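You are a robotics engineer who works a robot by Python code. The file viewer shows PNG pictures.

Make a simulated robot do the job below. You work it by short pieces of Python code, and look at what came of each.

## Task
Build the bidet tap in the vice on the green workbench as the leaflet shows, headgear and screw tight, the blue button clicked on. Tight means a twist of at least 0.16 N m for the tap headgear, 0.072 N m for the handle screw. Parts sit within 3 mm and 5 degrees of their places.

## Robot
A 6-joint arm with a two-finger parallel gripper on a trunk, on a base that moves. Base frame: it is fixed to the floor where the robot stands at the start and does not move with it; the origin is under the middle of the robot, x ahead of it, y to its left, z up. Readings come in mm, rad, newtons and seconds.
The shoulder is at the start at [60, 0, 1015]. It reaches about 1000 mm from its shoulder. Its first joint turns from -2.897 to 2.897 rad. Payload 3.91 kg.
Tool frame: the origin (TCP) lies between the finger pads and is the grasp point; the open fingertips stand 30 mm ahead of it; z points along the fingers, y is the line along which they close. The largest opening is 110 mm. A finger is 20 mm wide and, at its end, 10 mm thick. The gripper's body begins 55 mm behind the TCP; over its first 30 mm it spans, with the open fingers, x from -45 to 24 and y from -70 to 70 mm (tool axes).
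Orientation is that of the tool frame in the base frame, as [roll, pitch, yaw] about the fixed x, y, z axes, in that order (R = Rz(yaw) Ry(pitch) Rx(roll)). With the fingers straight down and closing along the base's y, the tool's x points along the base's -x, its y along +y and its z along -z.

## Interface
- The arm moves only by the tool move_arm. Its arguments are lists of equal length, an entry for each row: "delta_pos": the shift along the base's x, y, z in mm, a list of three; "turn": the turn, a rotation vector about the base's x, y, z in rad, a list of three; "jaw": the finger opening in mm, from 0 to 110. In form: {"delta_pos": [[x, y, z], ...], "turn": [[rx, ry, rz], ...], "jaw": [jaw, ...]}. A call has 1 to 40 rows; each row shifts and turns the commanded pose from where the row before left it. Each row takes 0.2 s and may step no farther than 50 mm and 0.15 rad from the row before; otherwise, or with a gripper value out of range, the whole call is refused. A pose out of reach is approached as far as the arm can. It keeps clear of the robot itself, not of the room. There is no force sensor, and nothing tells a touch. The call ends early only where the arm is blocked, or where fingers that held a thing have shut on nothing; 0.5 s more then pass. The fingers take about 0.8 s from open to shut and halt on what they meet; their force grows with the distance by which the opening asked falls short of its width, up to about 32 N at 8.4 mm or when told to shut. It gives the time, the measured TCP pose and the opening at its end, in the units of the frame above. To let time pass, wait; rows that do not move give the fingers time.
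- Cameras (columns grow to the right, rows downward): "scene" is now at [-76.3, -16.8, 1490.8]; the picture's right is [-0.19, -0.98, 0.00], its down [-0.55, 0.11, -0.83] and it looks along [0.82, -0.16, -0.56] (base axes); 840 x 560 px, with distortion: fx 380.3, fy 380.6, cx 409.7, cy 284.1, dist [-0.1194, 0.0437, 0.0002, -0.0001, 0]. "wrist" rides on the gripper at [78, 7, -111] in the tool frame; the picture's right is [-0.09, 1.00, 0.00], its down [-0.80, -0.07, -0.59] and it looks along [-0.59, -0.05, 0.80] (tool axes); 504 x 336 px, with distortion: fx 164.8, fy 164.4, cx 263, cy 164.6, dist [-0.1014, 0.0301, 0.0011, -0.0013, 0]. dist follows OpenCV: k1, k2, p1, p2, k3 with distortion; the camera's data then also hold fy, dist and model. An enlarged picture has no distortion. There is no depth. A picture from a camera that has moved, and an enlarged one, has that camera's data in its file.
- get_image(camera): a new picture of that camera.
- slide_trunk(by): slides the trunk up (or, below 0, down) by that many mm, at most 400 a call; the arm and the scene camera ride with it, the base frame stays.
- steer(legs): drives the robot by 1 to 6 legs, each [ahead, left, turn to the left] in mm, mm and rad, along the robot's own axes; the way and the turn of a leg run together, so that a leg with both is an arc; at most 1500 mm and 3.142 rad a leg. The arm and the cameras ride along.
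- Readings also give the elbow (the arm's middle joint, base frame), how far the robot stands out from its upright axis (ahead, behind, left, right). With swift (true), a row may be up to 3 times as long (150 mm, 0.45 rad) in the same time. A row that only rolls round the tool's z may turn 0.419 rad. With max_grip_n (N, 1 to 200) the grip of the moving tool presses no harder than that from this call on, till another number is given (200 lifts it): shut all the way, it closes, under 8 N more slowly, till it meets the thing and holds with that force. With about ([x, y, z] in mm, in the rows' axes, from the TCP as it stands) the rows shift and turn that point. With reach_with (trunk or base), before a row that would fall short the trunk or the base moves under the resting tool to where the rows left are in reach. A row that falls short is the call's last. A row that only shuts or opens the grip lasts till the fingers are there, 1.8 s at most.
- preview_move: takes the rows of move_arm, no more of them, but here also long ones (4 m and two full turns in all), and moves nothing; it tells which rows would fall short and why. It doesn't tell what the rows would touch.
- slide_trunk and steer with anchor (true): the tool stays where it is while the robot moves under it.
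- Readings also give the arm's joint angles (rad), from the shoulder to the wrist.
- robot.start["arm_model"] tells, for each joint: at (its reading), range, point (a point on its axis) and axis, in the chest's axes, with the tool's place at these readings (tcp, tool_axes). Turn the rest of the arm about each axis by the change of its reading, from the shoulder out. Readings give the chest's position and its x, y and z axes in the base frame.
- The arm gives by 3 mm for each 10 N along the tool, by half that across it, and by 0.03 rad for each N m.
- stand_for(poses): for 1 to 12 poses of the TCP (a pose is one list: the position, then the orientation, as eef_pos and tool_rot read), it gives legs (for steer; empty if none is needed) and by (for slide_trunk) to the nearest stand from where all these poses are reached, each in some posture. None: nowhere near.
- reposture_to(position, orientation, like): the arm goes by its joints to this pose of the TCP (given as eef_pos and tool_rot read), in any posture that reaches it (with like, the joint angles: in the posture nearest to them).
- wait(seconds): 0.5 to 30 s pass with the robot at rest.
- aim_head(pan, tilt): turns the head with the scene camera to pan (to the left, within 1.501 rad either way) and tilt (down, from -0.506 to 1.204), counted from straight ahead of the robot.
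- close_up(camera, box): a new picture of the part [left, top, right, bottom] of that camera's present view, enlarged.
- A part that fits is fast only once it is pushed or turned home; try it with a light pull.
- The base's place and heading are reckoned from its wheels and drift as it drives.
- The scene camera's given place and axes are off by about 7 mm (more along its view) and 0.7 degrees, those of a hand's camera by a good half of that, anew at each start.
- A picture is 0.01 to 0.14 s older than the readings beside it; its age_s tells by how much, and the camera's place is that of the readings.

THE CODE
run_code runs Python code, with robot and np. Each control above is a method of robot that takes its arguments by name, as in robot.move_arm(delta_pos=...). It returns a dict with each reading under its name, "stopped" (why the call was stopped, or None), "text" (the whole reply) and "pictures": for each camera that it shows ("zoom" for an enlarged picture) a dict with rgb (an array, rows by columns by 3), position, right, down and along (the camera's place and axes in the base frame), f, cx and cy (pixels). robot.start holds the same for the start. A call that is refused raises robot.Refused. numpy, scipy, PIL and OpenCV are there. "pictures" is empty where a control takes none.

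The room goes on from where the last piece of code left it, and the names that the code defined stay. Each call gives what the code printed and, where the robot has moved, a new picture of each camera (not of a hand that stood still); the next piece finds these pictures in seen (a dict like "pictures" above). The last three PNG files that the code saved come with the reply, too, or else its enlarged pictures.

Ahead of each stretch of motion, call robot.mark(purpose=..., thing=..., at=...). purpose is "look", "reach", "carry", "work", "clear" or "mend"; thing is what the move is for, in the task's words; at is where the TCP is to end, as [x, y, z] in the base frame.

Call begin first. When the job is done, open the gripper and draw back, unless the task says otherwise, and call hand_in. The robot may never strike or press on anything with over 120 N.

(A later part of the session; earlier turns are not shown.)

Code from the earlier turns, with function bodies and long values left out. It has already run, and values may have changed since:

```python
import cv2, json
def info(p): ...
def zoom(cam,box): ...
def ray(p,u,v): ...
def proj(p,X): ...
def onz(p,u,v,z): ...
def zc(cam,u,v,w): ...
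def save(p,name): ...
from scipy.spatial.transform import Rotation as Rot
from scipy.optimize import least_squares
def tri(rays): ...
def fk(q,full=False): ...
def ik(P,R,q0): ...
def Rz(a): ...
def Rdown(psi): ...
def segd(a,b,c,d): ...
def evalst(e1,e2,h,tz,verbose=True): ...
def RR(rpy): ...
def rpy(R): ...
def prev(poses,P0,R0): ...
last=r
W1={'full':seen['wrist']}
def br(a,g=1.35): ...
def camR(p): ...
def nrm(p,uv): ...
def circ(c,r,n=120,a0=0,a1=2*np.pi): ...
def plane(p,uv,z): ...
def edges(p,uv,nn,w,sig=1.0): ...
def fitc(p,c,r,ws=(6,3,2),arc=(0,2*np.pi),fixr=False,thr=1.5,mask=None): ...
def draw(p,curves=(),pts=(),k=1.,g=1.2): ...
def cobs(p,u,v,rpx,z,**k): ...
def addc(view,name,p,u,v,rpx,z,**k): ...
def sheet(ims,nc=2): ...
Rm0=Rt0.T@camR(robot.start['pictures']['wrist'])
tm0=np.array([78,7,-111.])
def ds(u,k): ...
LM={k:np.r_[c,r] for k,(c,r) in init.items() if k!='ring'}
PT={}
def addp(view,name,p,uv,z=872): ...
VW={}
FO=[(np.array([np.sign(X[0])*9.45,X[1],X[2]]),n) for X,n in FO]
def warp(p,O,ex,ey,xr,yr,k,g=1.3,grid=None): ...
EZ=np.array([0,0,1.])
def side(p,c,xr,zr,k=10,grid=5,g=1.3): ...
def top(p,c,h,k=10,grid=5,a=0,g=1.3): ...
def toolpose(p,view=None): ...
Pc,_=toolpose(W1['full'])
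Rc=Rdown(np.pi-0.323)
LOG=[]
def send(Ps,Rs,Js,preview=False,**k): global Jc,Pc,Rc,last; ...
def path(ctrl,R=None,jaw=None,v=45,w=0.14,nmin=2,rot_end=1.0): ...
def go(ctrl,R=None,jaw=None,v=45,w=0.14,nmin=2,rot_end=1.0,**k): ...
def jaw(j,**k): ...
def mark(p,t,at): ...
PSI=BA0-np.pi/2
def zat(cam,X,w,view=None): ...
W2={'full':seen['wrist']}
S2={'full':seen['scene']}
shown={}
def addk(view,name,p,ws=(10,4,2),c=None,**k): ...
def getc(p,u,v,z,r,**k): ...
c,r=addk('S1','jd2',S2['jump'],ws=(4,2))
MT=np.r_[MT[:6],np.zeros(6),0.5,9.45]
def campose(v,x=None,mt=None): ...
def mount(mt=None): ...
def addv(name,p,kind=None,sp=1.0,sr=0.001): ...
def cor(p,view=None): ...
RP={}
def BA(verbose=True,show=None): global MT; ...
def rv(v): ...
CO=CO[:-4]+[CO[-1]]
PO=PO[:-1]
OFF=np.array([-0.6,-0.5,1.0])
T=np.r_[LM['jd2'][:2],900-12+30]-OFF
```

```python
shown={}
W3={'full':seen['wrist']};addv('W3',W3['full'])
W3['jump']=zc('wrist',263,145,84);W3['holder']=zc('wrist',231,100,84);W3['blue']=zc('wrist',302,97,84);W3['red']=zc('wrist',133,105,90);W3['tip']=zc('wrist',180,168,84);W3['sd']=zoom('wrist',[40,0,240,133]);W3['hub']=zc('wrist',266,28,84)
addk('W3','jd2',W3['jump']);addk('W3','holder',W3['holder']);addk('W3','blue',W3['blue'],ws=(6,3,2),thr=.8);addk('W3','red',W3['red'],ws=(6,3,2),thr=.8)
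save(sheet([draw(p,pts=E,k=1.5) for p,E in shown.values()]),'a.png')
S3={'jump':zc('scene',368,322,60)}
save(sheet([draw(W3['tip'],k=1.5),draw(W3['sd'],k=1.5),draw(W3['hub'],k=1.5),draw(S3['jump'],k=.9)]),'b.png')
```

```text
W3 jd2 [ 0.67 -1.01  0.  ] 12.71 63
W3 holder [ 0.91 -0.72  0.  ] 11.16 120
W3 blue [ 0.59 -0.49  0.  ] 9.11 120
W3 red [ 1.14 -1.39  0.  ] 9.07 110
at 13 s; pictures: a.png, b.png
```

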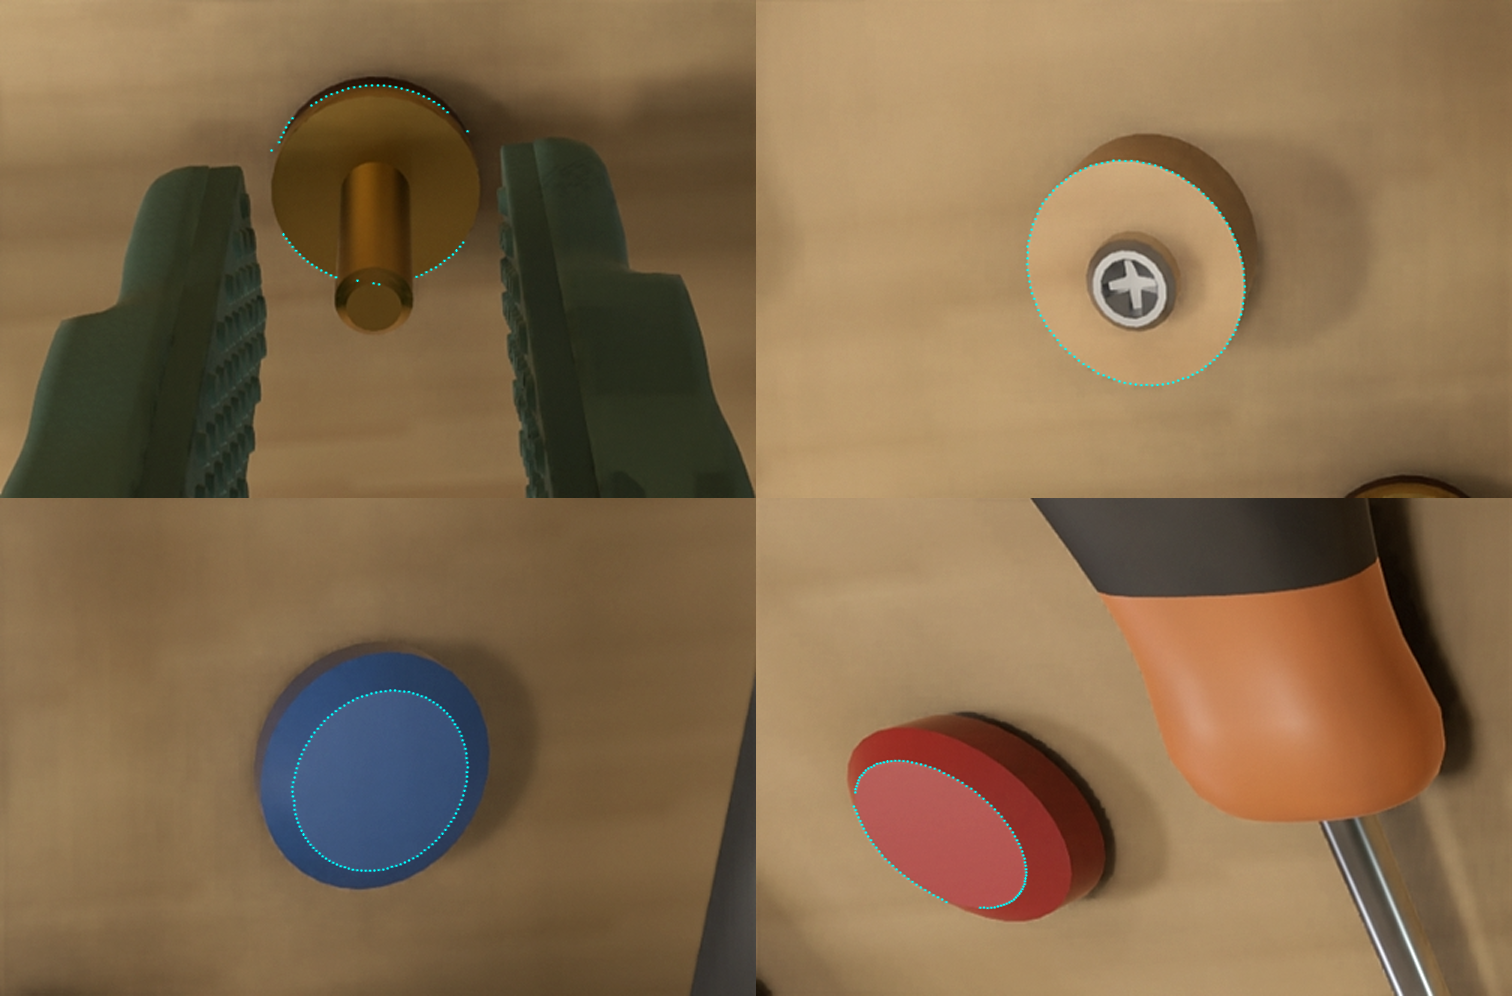

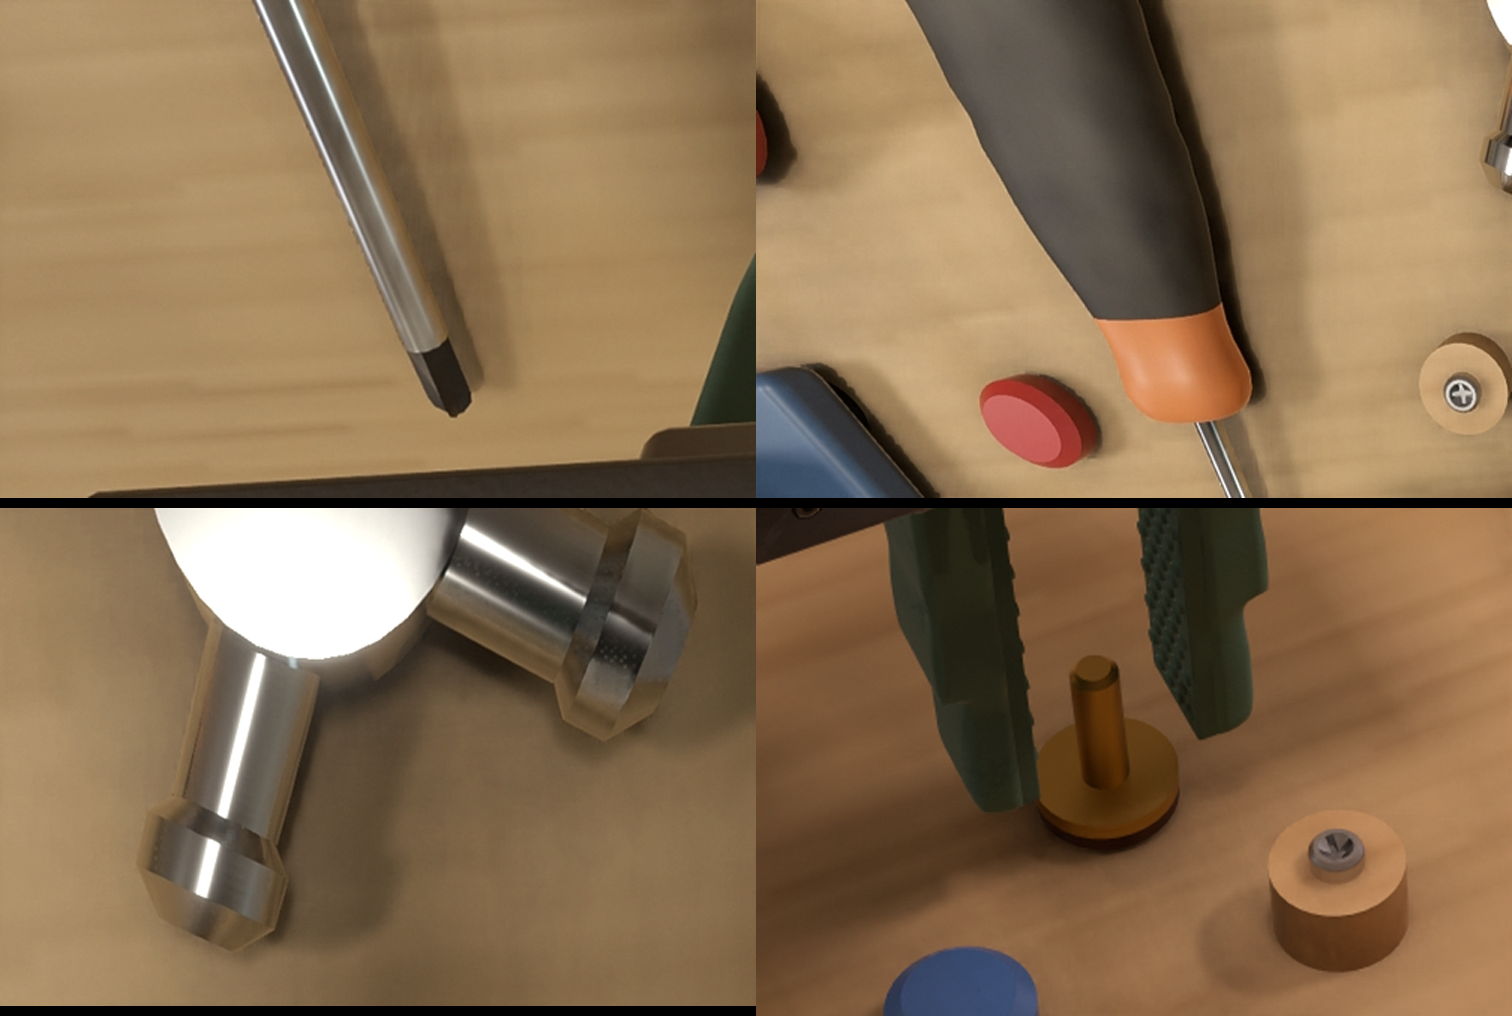

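```python
CO=[c for c in CO if not(c[0]=='W3' and c[1]=='jd2')]
addp('W3','jt2',W3['jump'],ds([374,307],1.5));addp('W3','sdtip',W3['tip'],ds([457,415],1.5))
FO.append((np.array([9.45,-13,30.]),nrm(W3['jump'],ds([241.5,166.5],1.5))[0]));FO.append((np.array([9.45,13,30.]),nrm(W3['jump'],ds([501,144.5],1.5))[0]))
BA()
Pt,Rt_=toolpose(W3['full'],'W3');print(Pt-Pc,Rot.from_matrix(Rt_@Rc.T).as_rotvec());print('stem top in tool',Rt_.T@(PT['jt2']-Pt),'disc',Rt_.T@(LM['jd2'][:3]-Pt))
```

```text
mount [  75.3     6.97 -108.14] [ 0.1966  0.4646  3.8976  0.0056 -0.004  -0.0006 -0.8011  6.0066  0.9604  0.0017  0.0026  0.0014  0.6586  9.5262] [0.27 0.36 0.54]
S0 [ 13.35 -14.24  -0.37] [-0.8  0.1  0.1]
S1 [ 0.29  0.43 -0.53] [-0.   0.3 -0.1]
W1 [-0.26 -0.09  0.16] [-0.   0.3 -0.6]
W2 [ 0.75 -0.34  0.48] [-0.  -0.3 -0.1]
S2 [-0.53 -0.56  0.42] [ 0.2 -0.2 -0. ]
W3 [-0.29  0.59 -0.35] [-0.1 -0.1  0.9]
fl [ 924.15 -258.03  958.66   28.05] [1.11 0.7  1.08 0.11]
hgtop [ 807.5  -333.98  932.73    3.13] [0.81 0.65 1.15 0.03]
covtop [ 918.3  -399.07  911.65   13.5 ] [1.15 0.8  1.25 0.06]
red [ 798.48 -255.16  879.87    9.02] [0.76 0.64 1.28 0.04]
blue [ 625.05 -195.59  880.04    9.03] [0.67 0.73 1.27 0.04]
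hub [ 633.33 -274.75  886.84   13.05] [0.66 0.65 1.27 0.06]
holder [ 683.87 -218.8   882.65   11.05] [0.63 0.67 1.27 0.05]
jdisc [708.37 -87.43 875.48  12.04] [0.7  0.96 1.3  0.06]
jd2 [ 673.11 -172.89  875.89   12.11] [0.65 0.75 1.31 0.06]
sdtip [ 790.82 -145.08  874.06]
jtop [708.6  -87.4  900.29]
bc1 [ 963.58 -449.26  867.61]
bc2 [ 542.81 -315.98  867.99]
jt2 [ 673.12 -172.93  901.1 ]
[-1.07846115 -1.75988995  0.68380823] [-0.00218003  0.00019511 -0.00291027]
stem top in tool [-0.8726387  -0.51313746 16.58616177] disc [-0.9540744  -0.47567218 41.79147595]
at 13 s; pictures: none, as the robot has not moved
```

```python
jaw(0,max_grip_n=15)
if 3<last['finger_gap']<10:
    OFF=np.array([-0.8,-1.0,0.8])
    AX=LM['fl'][:2].copy();ZF=LM['fl'][2]
    T=np.r_[AX,ZF+2+6+49.7]-OFF
    mark('carry','tap jumper (washer with stem)',T-[0,0,24])
    go([np.r_[Pc[:2],1050],np.r_[Pc[:2]*.5+T[:2]*.5,1050],np.r_[T[:2],1070],T],v=40)
```

```text
t=14.9 rows=1 stop=None cmd=[ 673.45 -171.81  917.  ] eef-cmd=[-0.7 -1.7 -0.1] rot_err=[ 0. -6. -0.] gap=7.1 q=[-1.768, 0.845, 0.0, 1.22, -0.007, 1.073, 0.183] trunk=[-430.0, 110.0]
t=18.5 rows=12 stop=None cmd=[ 924.95 -257.03 1015.56] eef-cmd=[-1.1 -1.5  0.2] rot_err=[-1. -4. -0.] gap=6.7 q=[-1.323, 0.808, 0.0, 0.977, -0.002, 1.351, -0.265] trunk=[-430.0, 110.0]
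at 18 s; pictures: scene, wrist
```

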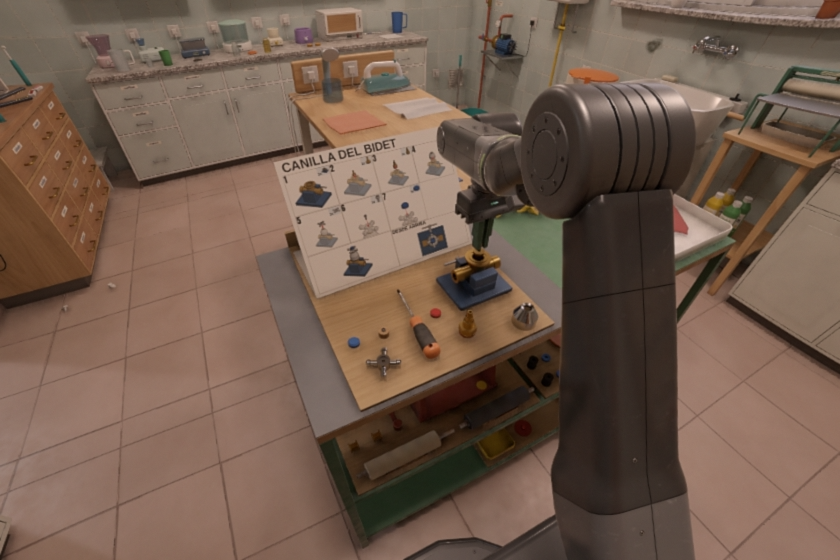

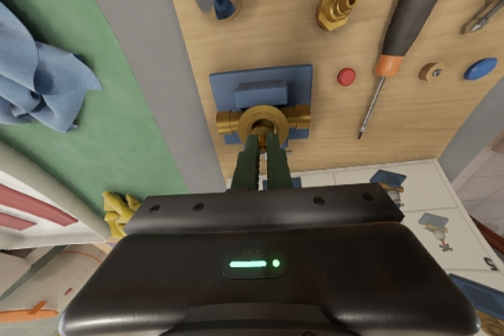

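```python
shown={}
def zat(cam,X,w):
    full=seen[cam];u,v=proj(cor(full),X[:3])[0];H,W_=full['rgb'].shape[:2]
    return zc(cam,np.clip(u,w/2,W_-w/2),np.clip(v,w/3,H-w/3),w)
W4={'full':seen['wrist']};addv('W4',W4['full']);S4={'full':seen['scene']};addv('S4',S4['full'])
W4['v']=zc('wrist',263,130,84);S4['v']=zc('scene',478,254,60)
addk('W4','fl',W4['v'],ws=(8,3,2));addk('S4','fl',S4['v'],ws=(8,3,2))
for n in('red','holder','blue'):
    W4[n]=zat('wrist',LM[n],84);addk('W4',n,W4[n],ws=(5,3,2),thr=.8)
W4['tip']=zat('wrist',PT['sdtip'],84);W4['sd']=zoom('wrist',[290,0,504,143]);W4['vice']=zoom('wrist',[190,55,335,152])
save(sheet([draw(p,pts=E,k=840/p['rgb'].shape[1],g=1.5) for p,E in shown.values()]+[draw(W4['tip'],k=840/504)]),'a.png')
```

```text
W4 fl [-2.42 -0.81  0.  ] 27.88 88
S4 fl [ 0.4 -0.   0. ] 28.07 103
W4 red [-0.59  0.05  0.  ] 9.91 55
W4 holder [-0.45 -0.54  0.  ] 10.75 59
W4 blue [-1.1 -1.8  0. ] 8.98 111
at 18 s; pictures: a.png
```

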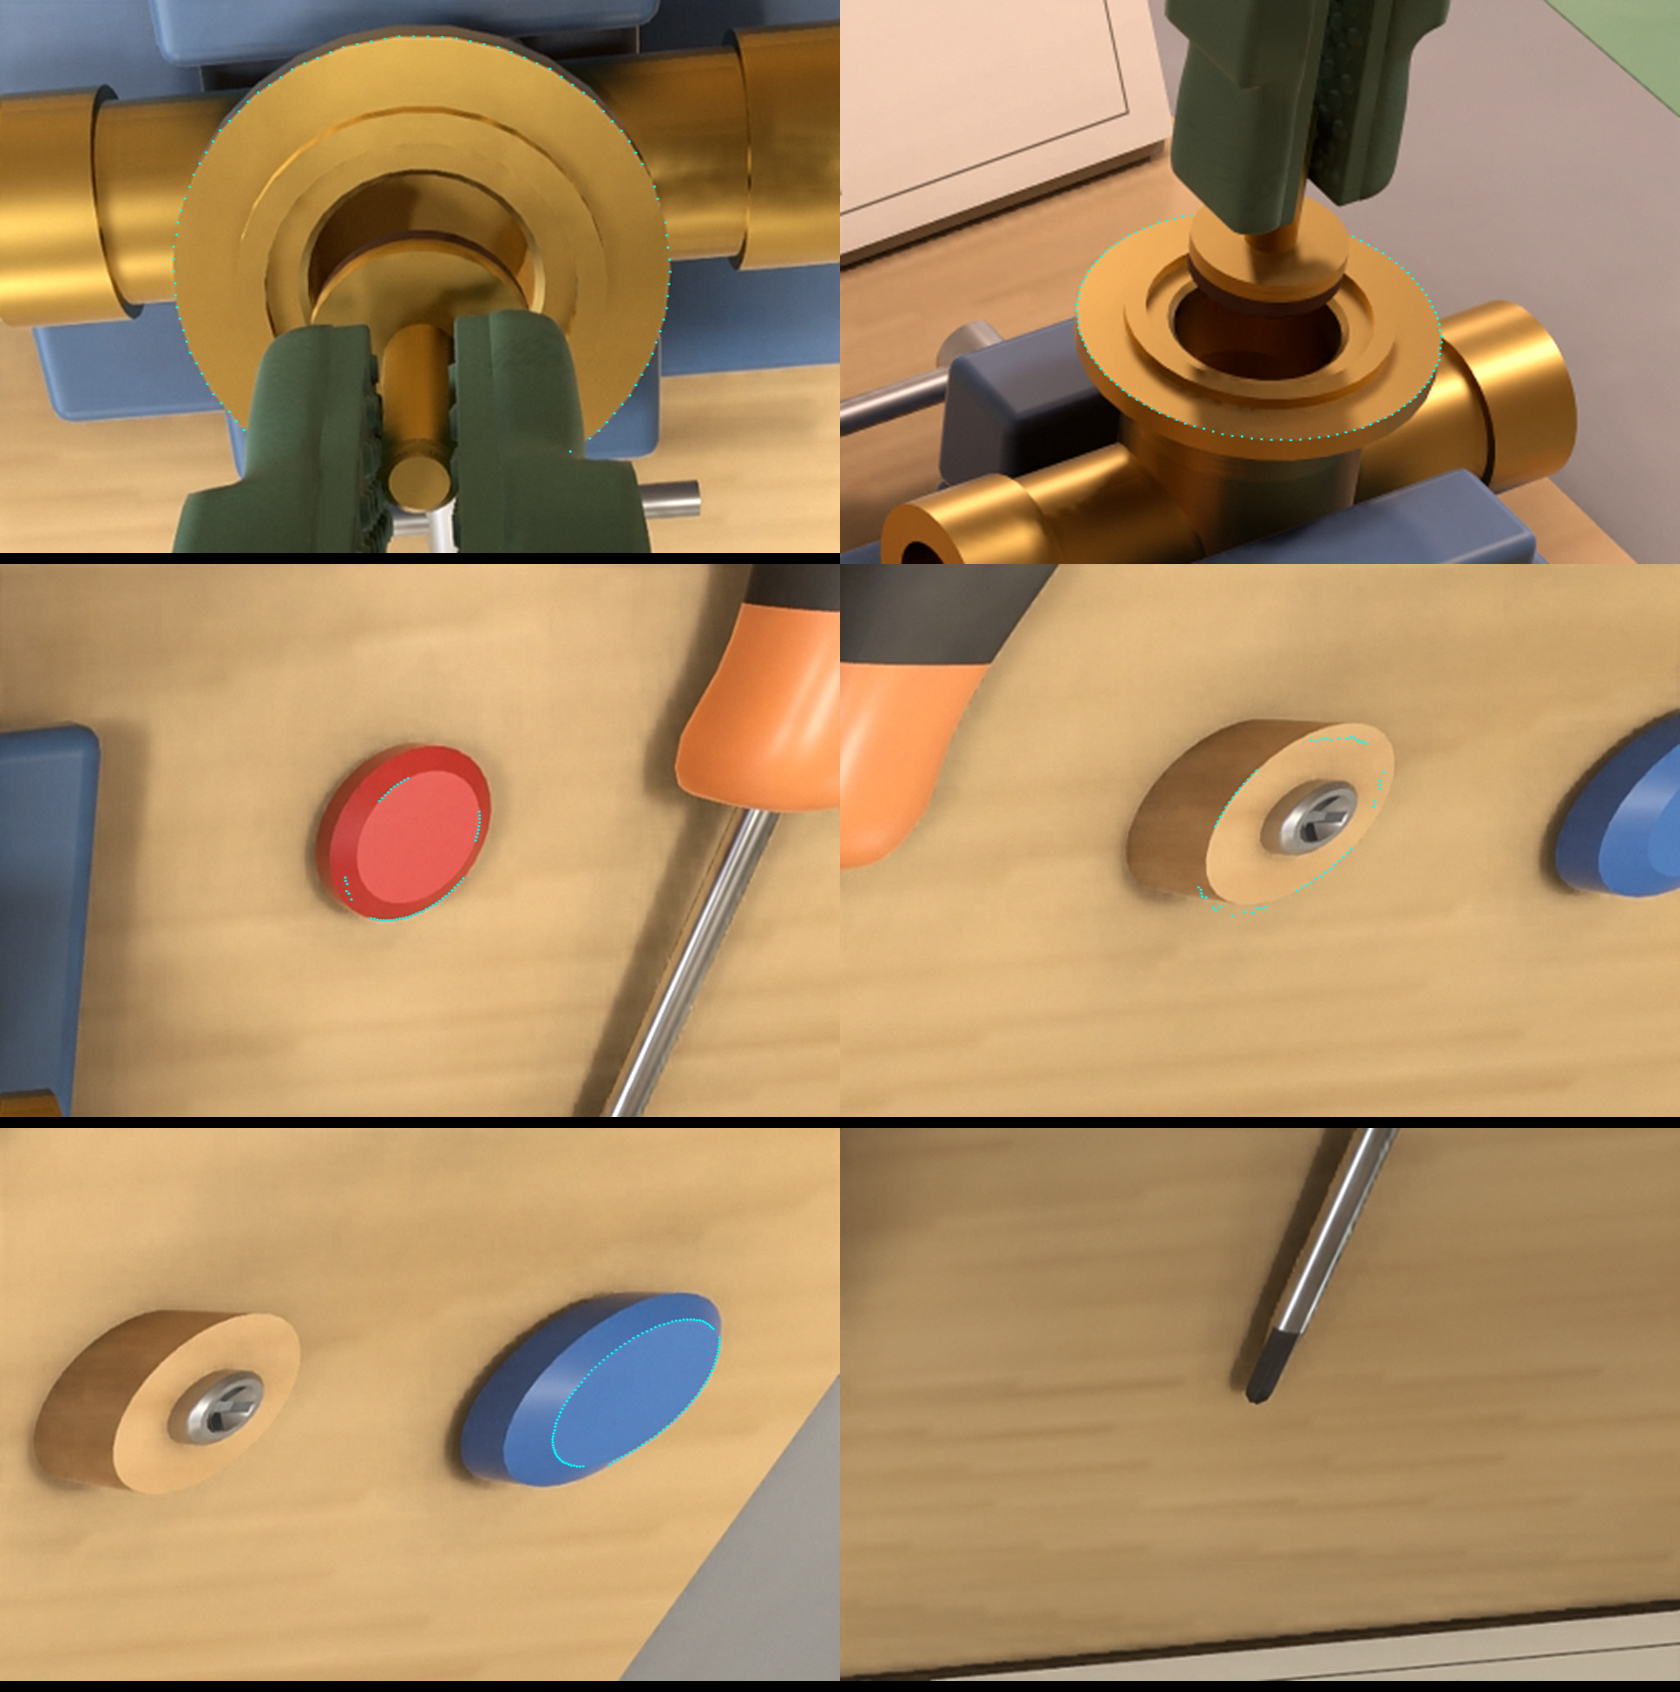

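```python
CO=[c for c in CO if not(c[0]=='W4' and c[1] in('red','holder'))]
addp('W4','sdtip',W4['tip'],ds([1255.5,1403-1128],840/504))
BA(False);shown={}
for n in('red','holder'): addk('W4',n,W4[n],ws=(3,2),thr=.8)
S4['p']=zc('scene',378,348,80);addk('S4','holder',S4['p']);addk('S4','hub',S4['p'],ws=(6,3,2))
RP.update(fl=28.,hub=13.,holder=11.,jd2=12.05,red=9.,blue=9.)
BA()
def near(p,c,h=1.3):
    a=np.arctan2(*(np.array(p['position'])-c[:3])[1::-1]);return (a-h,a+h)
pw=cor(W4['v'],'W4');ps=cor(S4['v'],'S4')
Pt,Rt_=toolpose(W4['full'],'W4');print('tool-cmd',Pt-Pc,Rot.from_matrix(Rt_@Rc.T).as_rotvec())
c0=Pt+Rt_@[-0.9,0,41.8];print(c0-LM['fl'][:3])
cur=[circ(c0,12),circ(c0-3*EZ,12),circ(c0-6.5*EZ,11.7),circ(c0+25*EZ,2.8)]
save(sheet([draw(pw,cur,k=3)[300:1000,400:1100],draw(ps,cur,k=2.5)[350:1050,700:1400]]),'a.png')
```

```text
W4 red [-0.1  -0.24  0.  ] 7.87 26
W4 holder [ 0.22 -0.53  0.  ] 9.66 45
S4 holder [2.65 0.   0.  ] 9.7 114
S4 hub [ 0.53 -0.26  0.  ] 12.02 19
finger [  9.33471958 -55.64035682  30.        ] [0.25 0.75]
finger [ -9.33471958 -55.64035682  30.        ] [-0.21  0.69]
finger [ 9.33471958 55.64035682 30.        ] [-0.31 -0.71]
finger [-9.33471958 55.64035682 30.        ] [ 0.24 -0.6 ]
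S0 fl rms 0.61
S0 hgtop rms 0.42
S0 covtop rms 0.42
S0 red rms 0.41
S0 blue rms 0.49
S0 hub rms 0.26
S0 holder rms 0.34
S0 jdisc rms 0.16
S1 fl rms 0.67
S1 hgtop rms 0.19
S1 covtop rms 0.31
S1 red rms 0.68
S1 blue rms 0.4
S1 hub rms 0.23
S1 holder rms 0.26
W1 fl rms 0.34
W2 jd2 rms 0.7
S2 holder rms 0.36
S2 jd2 rms 0.64
S2 hub rms 0.29
W3 holder rms 0.16
W3 blue rms 0.21
W3 red rms 0.26
W4 fl rms 0.49
S4 fl rms 0.34
W4 blue rms 0.41
W4 red rms 0.19
W4 holder rms 0.26
S4 holder rms 0.73
S4 hub rms 0.82
S1 sdtip [-26.83  -6.58]
S0 sdtip [ 33.94 -26.1 ]
S1 bc1 [-1.46 -0.33]
S0 bc1 [1.19 0.7 ]
W2 sdtip [ 1.73 -3.19]
W2 jt2 [-1.83  0.43]
S2 jt2 [-0.05 -9.72]
W3 jt2 [ 2.27 -1.6 ]
W3 sdtip [ 2.06 11.78]
W4 sdtip [ -7.16 -12.56]
mount [  69.23    5.96 -111.17] [-0.2809  7.1985  5.1136  0.049  -0.003   0.0114 -4.5402  4.7895  1.23    0.0068  0.0034  0.0189  0.6404  9.3347] [0.22 0.27 0.53]
S0 [ 13.07 -20.13  -1.37] [9.3 1.7 3.9]
S1 [-1.58 -1.9  -1.33] [ 2.3 -3.   1.4]
W1 [ 5.63  1.12 -1.09] [-5.3 -4.1  5. ]
W2 [-11.48 -16.24  -0.19] [-0.7  5.7 -4.2]
S2 [-1.67 -0.82  0.81] [ 0.6 -0.6 -1.8]
W3 [0.49 8.81 2.79] [-4.5 -1.8  6.9]
W4 [ 5.66  6.22 -1.28] [  0.3   5.1 -11.4]
S4 [2.92 2.86 0.9 ] [-3.6  1.5  0.5]
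fl [ 926.37 -254.29  959.79   27.83] [0.55 0.57 0.73 0.03]
hgtop [ 808.6  -328.33  932.31    3.17] [0.55 0.54 0.74 0.03]
covtop [ 918.65 -394.47  910.39   13.48] [0.61 0.59 0.78 0.03]
red [ 800.2  -248.41  881.6     9.02] [0.54 0.54 0.74 0.02]
blue [ 625.54 -187.59  883.08    9.07] [0.56 0.6  0.76 0.02]
hub [ 632.82 -266.85  888.83   13.18] [0.56 0.59 0.76 0.02]
holder [ 684.77 -211.22  885.42   11.06] [0.54 0.56 0.75 0.02]
jdisc [709.64 -80.8  881.57  12.08] [0.62 0.59 0.8  0.05]
jd2 [ 659.65 -186.76  907.47   11.03] [0.56 0.59 0.77 0.02]
sdtip [ 731.58 -167.14  947.29]
jtop [709.8  -81.25 906.39]
bc1 [ 961.82 -444.14  866.21]
bc2 [ 542.03 -306.57  869.04]
jt2 [ 663.06 -184.67  942.14]
tool-cmd [ 2.36613683  4.25225652 -0.50879863] [ 0.00038747  0.00036571 -0.0113289 ]
[ 1.21403561  2.3861909  13.46553465]
at 18 s; pictures: a.png
```

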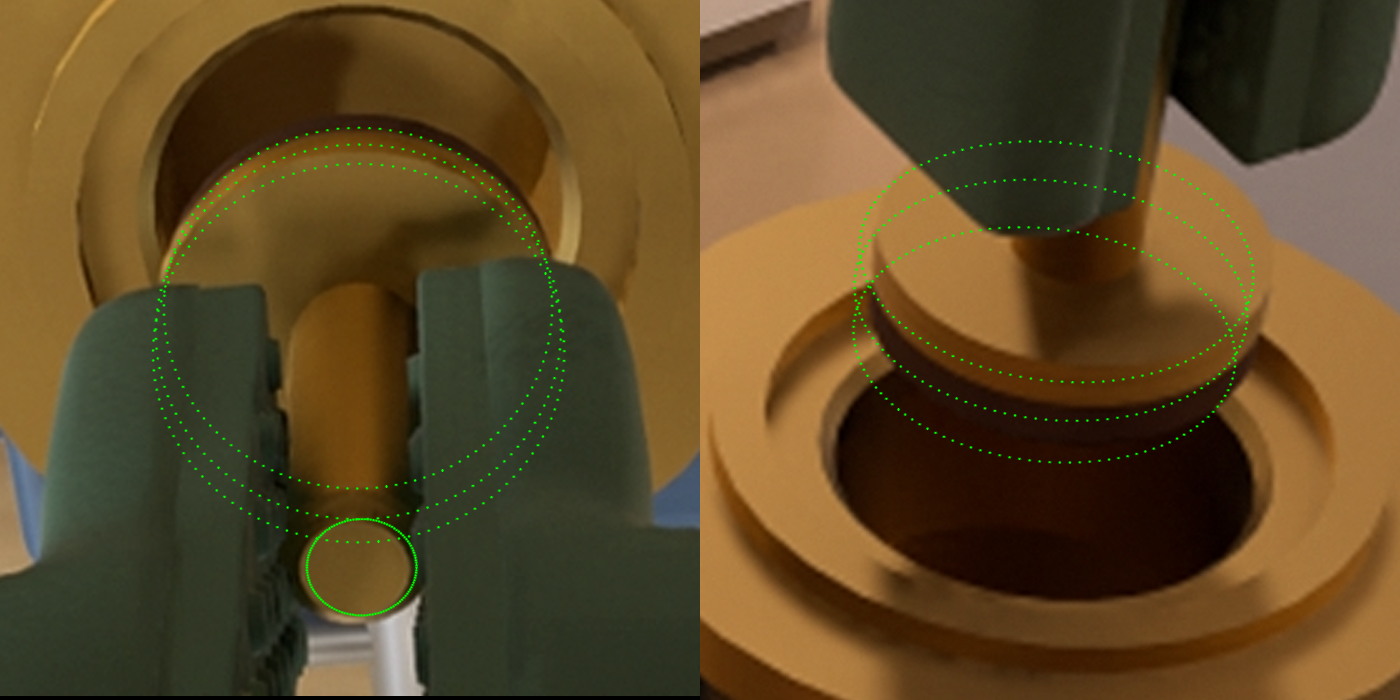

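```python
PO=[c for c in PO if not(c[0]=='W4')];CO=[c for c in CO if not(c[0] in('W4','S4') and c[1] in('red','holder','hub'))]
addp('W4','sdtip',W4['tip'],ds([1255.5-840,1403-1128],840/504))
BA(False);BA(False);shown={}
for n in('red','holder'): addk('W4',n,W4[n],ws=(3,2),thr=.8)
addk('S4','holder',S4['p']);addk('S4','hub',S4['p'],ws=(6,3,2))
BA()
pw=cor(W4['v'],'W4');ps=cor(S4['v'],'S4')
Pt,Rt_=toolpose(W4['full'],'W4');print('tool-cmd',Pt-Pc,Rot.from_matrix(Rt_@Rc.T).as_rotvec())
c0=Pt+Rt_@[-0.9,0,41.8];print(c0-LM['fl'][:3])
cur=[circ(c0,12),circ(c0-3*EZ,12),circ(c0-6.5*EZ,11.7),circ(c0+25*EZ,2.8)]
save(sheet([draw(pw,cur,k=3)[300:1000,400:1100],draw(ps,cur,k=2.5)[350:1050,700:1400]]),'a.png')
```

```text
W4 red [ 0.22 -0.04  0.  ] 9.01 120
W4 holder [-0.16 -0.01  0.  ] 11.02 120
S4 holder [-0.24 -0.01  0.  ] 11.0 114
S4 hub [-0.27 -0.06  0.  ] 12.99 105
S1 sdtip [-0.65  0.3 ]
mount [  75.46    7.02 -108.17] [ 0.2338  0.3504  3.7762  0.0048 -0.0042 -0.0003 -1.0433  6.105   2.5686  0.0015  0.0026  0.001   0.6823  9.5378] [0.22 0.26 0.52]
S0 [ 13.55 -15.3   -0.27] [-0.8  0.1  0.4]
S1 [ 0.12  0.36 -0.33] [-0.2  0.2 -0.2]
W1 [-0.94  0.18 -0.31] [ 0.   0.5 -0.1]
W2 [ 0.4  -0.85  0.21] [-0.1 -0.2 -0.1]
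S2 [-0.57 -0.65  0.43] [ 0.2 -0.2  0. ]
W3 [-0.58  0.36 -0.4 ] [-0.3 -0.6  1.7]
W4 [1.33 0.46 0.79] [ 0.3  0.4 -1.4]
S4 [ 0.21  0.17 -0.28] [0.  0.1 0.1]
fl [ 923.19 -258.14  958.94   27.99] [0.56 0.58 0.72 0.03]
hgtop [ 806.84 -333.96  933.12    3.12] [0.56 0.54 0.73 0.03]
covtop [ 917.41 -398.86  912.08   13.47] [0.62 0.59 0.77 0.03]
red [ 797.97 -255.37  880.23    9.  ] [0.54 0.54 0.73 0.02]
blue [ 624.84 -196.03  880.5     9.  ] [0.56 0.6  0.75 0.02]
hub [ 633.07 -274.98  887.38   13.  ] [0.56 0.59 0.75 0.02]
holder [ 683.43 -219.18  883.21   11.01] [0.54 0.57 0.74 0.02]
jdisc [707.93 -88.11 875.9   12.01] [0.62 0.6  0.79 0.05]
jd2 [ 672.74 -173.36  876.37   12.06] [0.57 0.6  0.79 0.02]
sdtip [ 789.84 -145.72  874.93]
jtop [708.15 -88.07 900.65]
bc1 [ 962.63 -448.93  868.14]
bc2 [ 542.8  -316.16  868.61]
jt2 [ 672.74 -173.41  901.49]
tool-cmd [-2.06676203 -1.23379063  1.69703784] [ 0.00042966 -0.00435531 -0.00137392]
[ 0.14977968  0.75166475 16.52323571]
at 18 s; pictures: a.png
```

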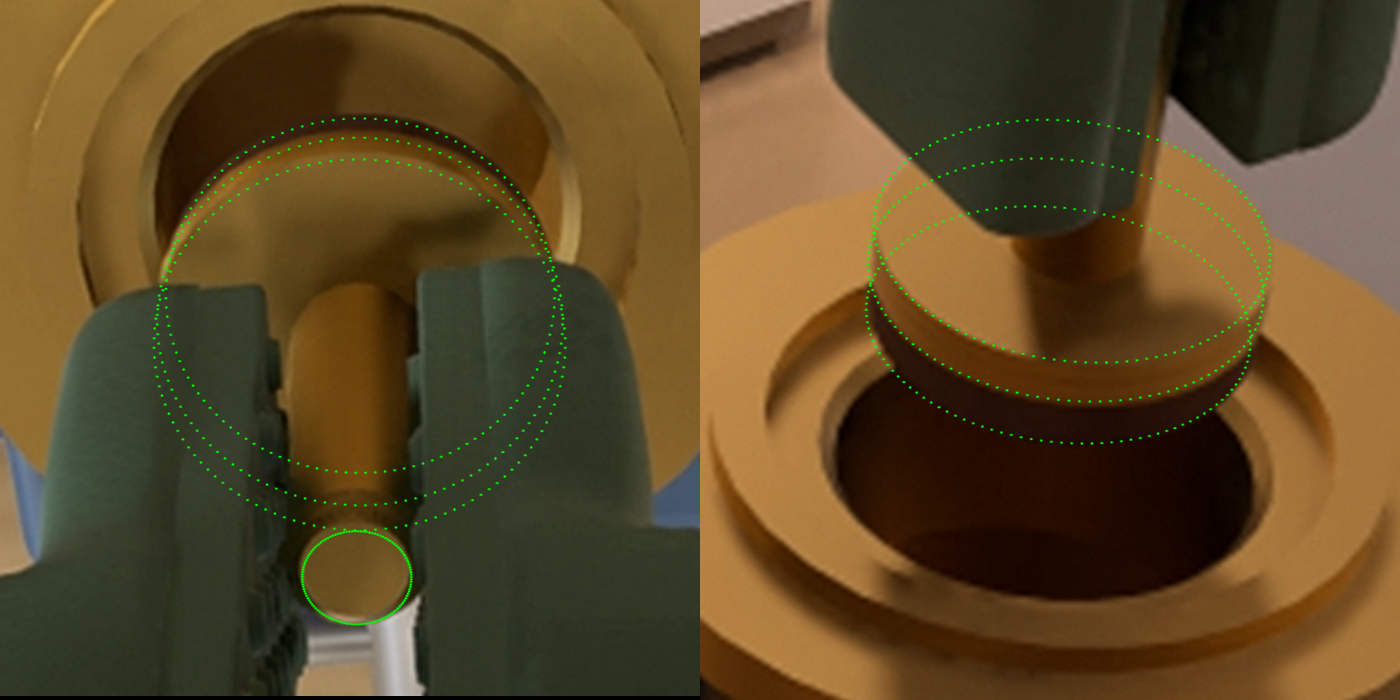

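```python
AX=LM['fl'][:2].copy();ZF=LM['fl'][2];ZB=868.4
T=Pc+[-0.1,-0.45,-24.7]
mark('carry','tap jumper (washer with stem)',T)
go([np.r_[T[:2],Pc[2]-5],T],v=6);
```

```text
t=20.2 rows=7 stop=None cmd=[ 924.85 -257.48  990.86] eef-cmd=[-1.5 -2.2  0.4] rot_err=[-1. -4. -0.] gap=6.7 q=[-1.321, 0.831, 0.0, 1.012, -0.002, 1.293, -0.267] trunk=[-430.0, 110.0]
at 20 s; pictures: scene, wrist
```

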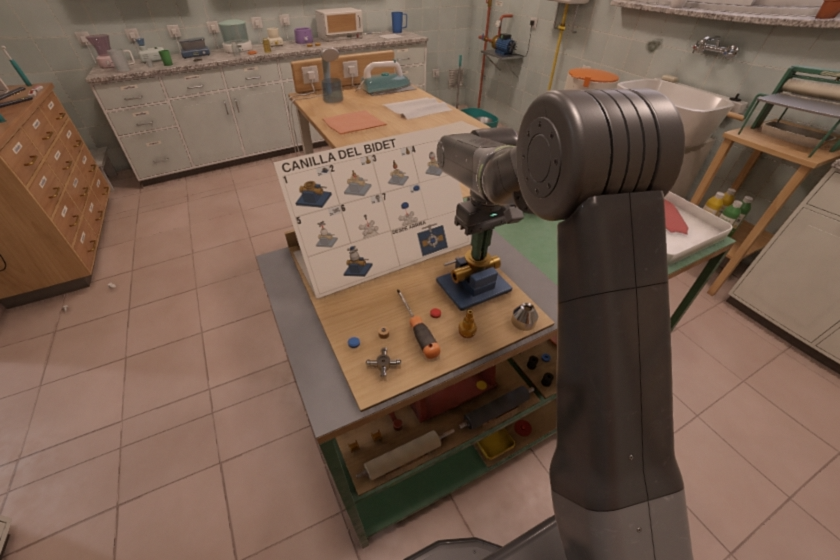

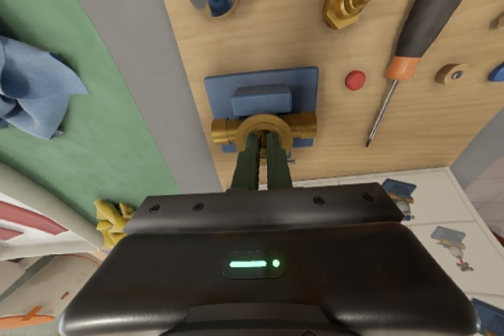

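```python
def anchor(p,name='fl',L=None,ws=(10,4,2),**k):
    """camera of p, shifted so that the known circle fits"""
    L=LM[name] if L is None else L
    q=cor(p);c,r,e=fitc(q,L[:3],L[3],ws=ws,**k)
    s=L[3]/r if p['rgb'].shape[1]<600 else 1.
    new=L[:3]+(q['position']-c)*s;print('anchor shift',(new-q['position']).round(2),'r',round(r,2),'n',len(e));q['position']=new;q['e']=e
    return q
def tp(q):
    tm,Rm=mount();R=camR(q)@Rm.T;return q['position']-R@tm,R
def like(p,q):
    o=dict(p);o.update({k:q[k] for k in('position','right','down','along')});return o
pw=anchor(zc('wrist',263,140,84));ps=anchor(zc('scene',478,254,60))
Pt,Rt_=tp(pw);print('tool-cmd',Pt-Pc,'tips',Pt+30*Rt_[:,2]-LM['fl'][:3])
c0=np.r_[AX,ZF-16+7.5];cur=[circ(c0,12),circ(c0+25*EZ,2.8)]
save(sheet([draw(pw,cur,k=840/504),draw(ps,cur)]),'a.png')
hx=ds(np.array([[1098,144],[1180,156],[1198,258],[1138,342],[1057,333],[1037,235]])-[756,0],1.5)
Q=plane(cor(W1['head'],'W1'),hx,ZB+24.3);cq=Q.mean(0);an=np.arctan2(*(Q-cq)[:,1::-1].T)
print(cq,LM['hgtop'],np.linalg.norm(Q-cq,axis=1),np.degrees(an)%60,np.degrees(PSI))
```

```text
anchor shift [-0.5  -0.5   0.77] r 27.83 n 84
anchor shift [-0.4  -0.11  0.  ] r 27.99 n 94
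tool-cmd [-1.3570937  -1.70633639  0.66422148] tips [ 0.46764915 -1.00811334  2.58893206]
[ 806.92952175 -333.82124232  892.7       ] [ 806.83667382 -333.96270962  933.12202656    3.12132902] [18.51158367 18.65457707 18.69560639 18.61970811 19.10770933 18.66066298] [59.48692525  0.18852626  0.33292268  0.89161439 59.29585203  0.00275217] -107.53199130694878
at 20 s; pictures: a.png
```

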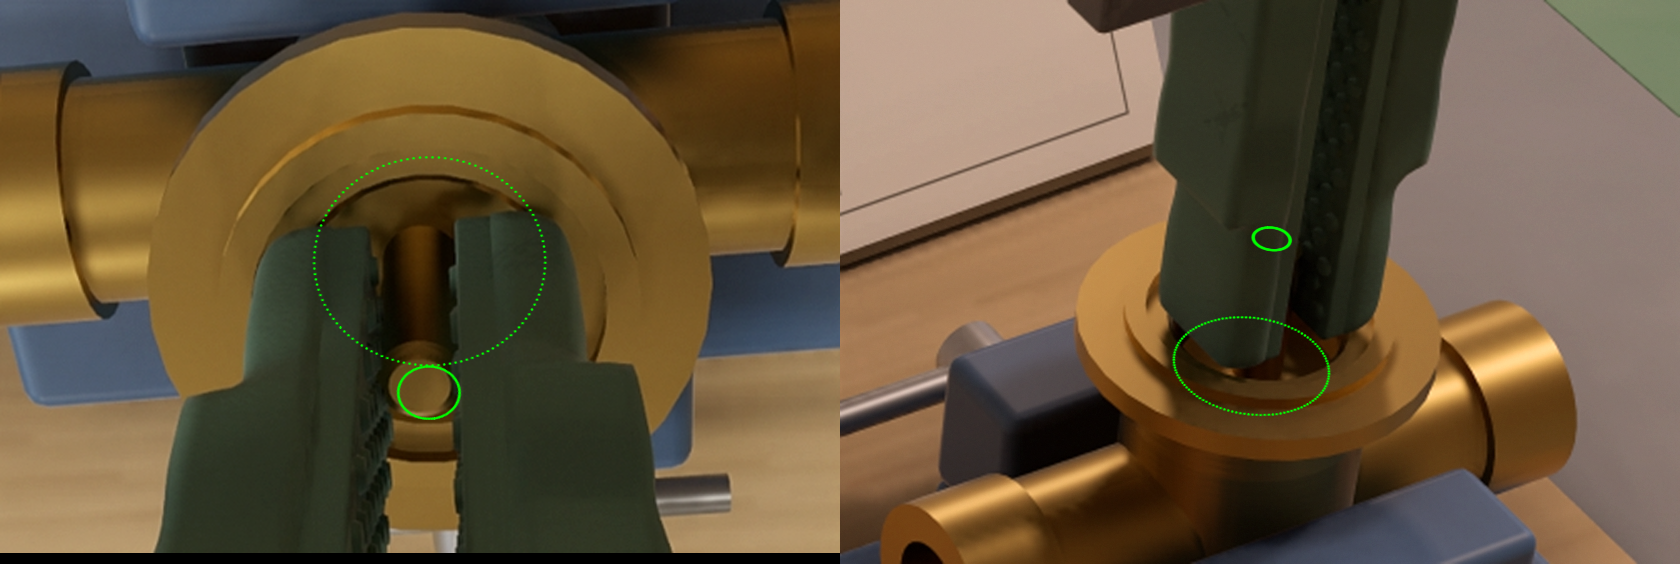

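```python
mark('clear','tap jumper (washer with stem)',Pc+[0,0,30])
jaw(20)
OFF=np.array([-1.3,-1.5,1.0])
T=np.r_[LM['hgtop'][:2],933+30+6]-OFF
mark('reach','tap headgear',np.r_[T[:2],ZB+42])
Ps,Rs,Js=path([Pc+[0,0,70],Pc+[0,0,60],np.r_[T[:2],1060],T],Rdown(np.radians(-120)),jaw=52,v=35)
Js[0]=Js[1]=20
send(Ps,Rs,Js);
```

```text
t=25.4 rows=1 stop=None cmd=[ 924.85 -257.48  990.86] eef-cmd=[-1.7 -1.5 -0.3] rot_err=[-1. -2.  2.] gap=11.2 q=[-1.321, 0.831, 0.0, 1.011, 0.0, 1.295, -0.267] trunk=[-430.0, 110.0]
t=27.8 rows=9 stop=stopped in row 9: the arm was blocked; the commanded pose is now the measured one cmd=[ 808.14 -332.46  968.  ] eef-cmd=[10.2  5.1 38.3] rot_err=[-0. -9. 37.] gap=52.1 q=[-1.428, 0.574, 0.0, 1.417, -0.007, 1.147, 0.019] trunk=[-430.0, 110.0]
at 28 s; pictures: scene, wrist
```

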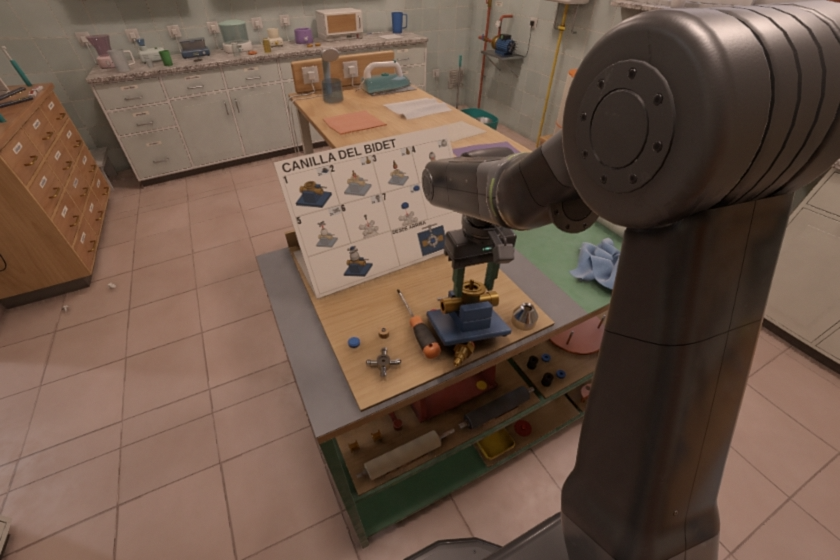

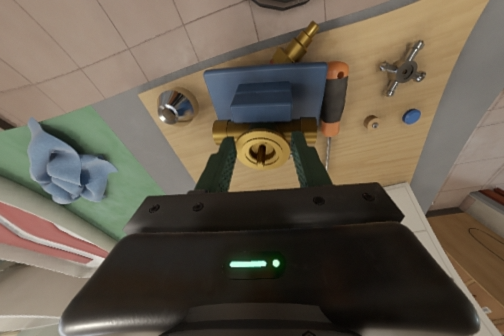

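```python
shown={}
W5={'full':seen['wrist']};addv('W5',W5['full']);S5={'full':seen['scene']};addv('S5',S5['full'])
W5['hg']=zat('wrist',LM['hgtop'][:3]-[0,0,25],84);W5['v']=zat('wrist',LM['fl'],84);S5['v']=zc('scene',478,258,60);S5['hg']=zc('scene',497,320,90)
addk('S5','fl',S5['v']);addk('S5','hgtop',S5['hg'],ws=(6,3,2));addk('W5','hgtop',W5['hg'],ws=(7,3,2))
W5['sd']=zoom('wrist',[270,20,480,160])
save(sheet([draw(p,pts=E,k=840/p['rgb'].shape[1],g=1.4) for p,E in shown.values()]+[draw(W5['sd'],k=840/504)]),'a.png')
```

```text
S5 fl [-0.03  0.09  0.  ] 27.65 6
S5 hgtop [-24.89 -35.94   0.  ] 46.19 13
W5 hgtop [-0.67  0.99  0.  ] 3.44 25
at 33 s; pictures: a.png
```

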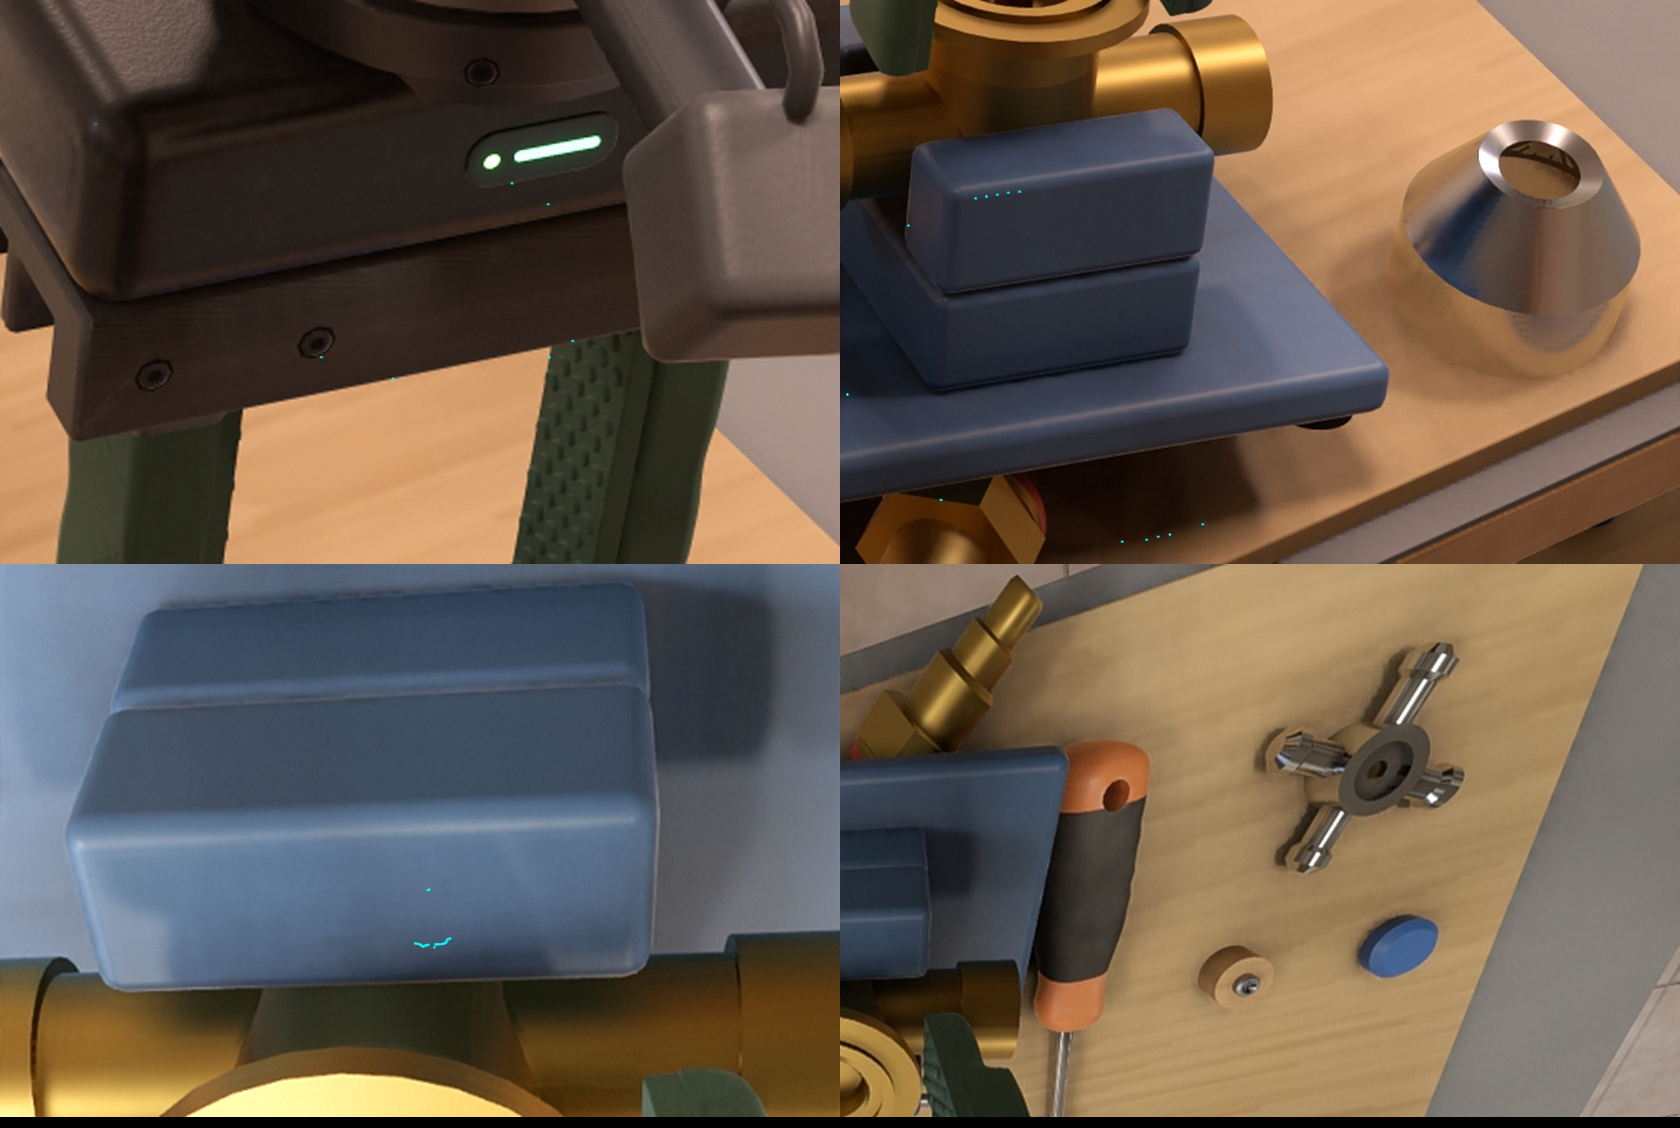

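```python
CO=[c for c in CO if c[0] not in('W5','S5')]
def snap():
    global seen
    r=robot.get_image(camera='scene');r2=robot.get_image(camera='wrist')
    seen={'scene':r['pictures']['scene'],'wrist':r2['pictures']['wrist']};return r2
r=snap();print(r['text'])
S5={'full':seen['scene']};W5={'full':seen['wrist']}
S5['all']=zc('scene',470,320,160);S5['hg']=zc('scene',462,347,66);S5['top']=zc('scene',474,290,66)
W5['all']=zoom('wrist',[140,10,390,177]);W5['top']=zc('wrist',263,150,84);W5['hg']=zc('wrist',295,45,90)
save(sheet([draw(S5['all'],g=1.5),draw(W5['all'],k=840/504)]),'a.png')
save(sheet([draw(S5['hg'],g=1.8),draw(W5['hg'],k=840/504),draw(S5['top'],g=1.5),draw(W5['top'],k=840/504)]),'b.png')
```

```text
taken
at 33 s; pictures: a.png, b.png
```

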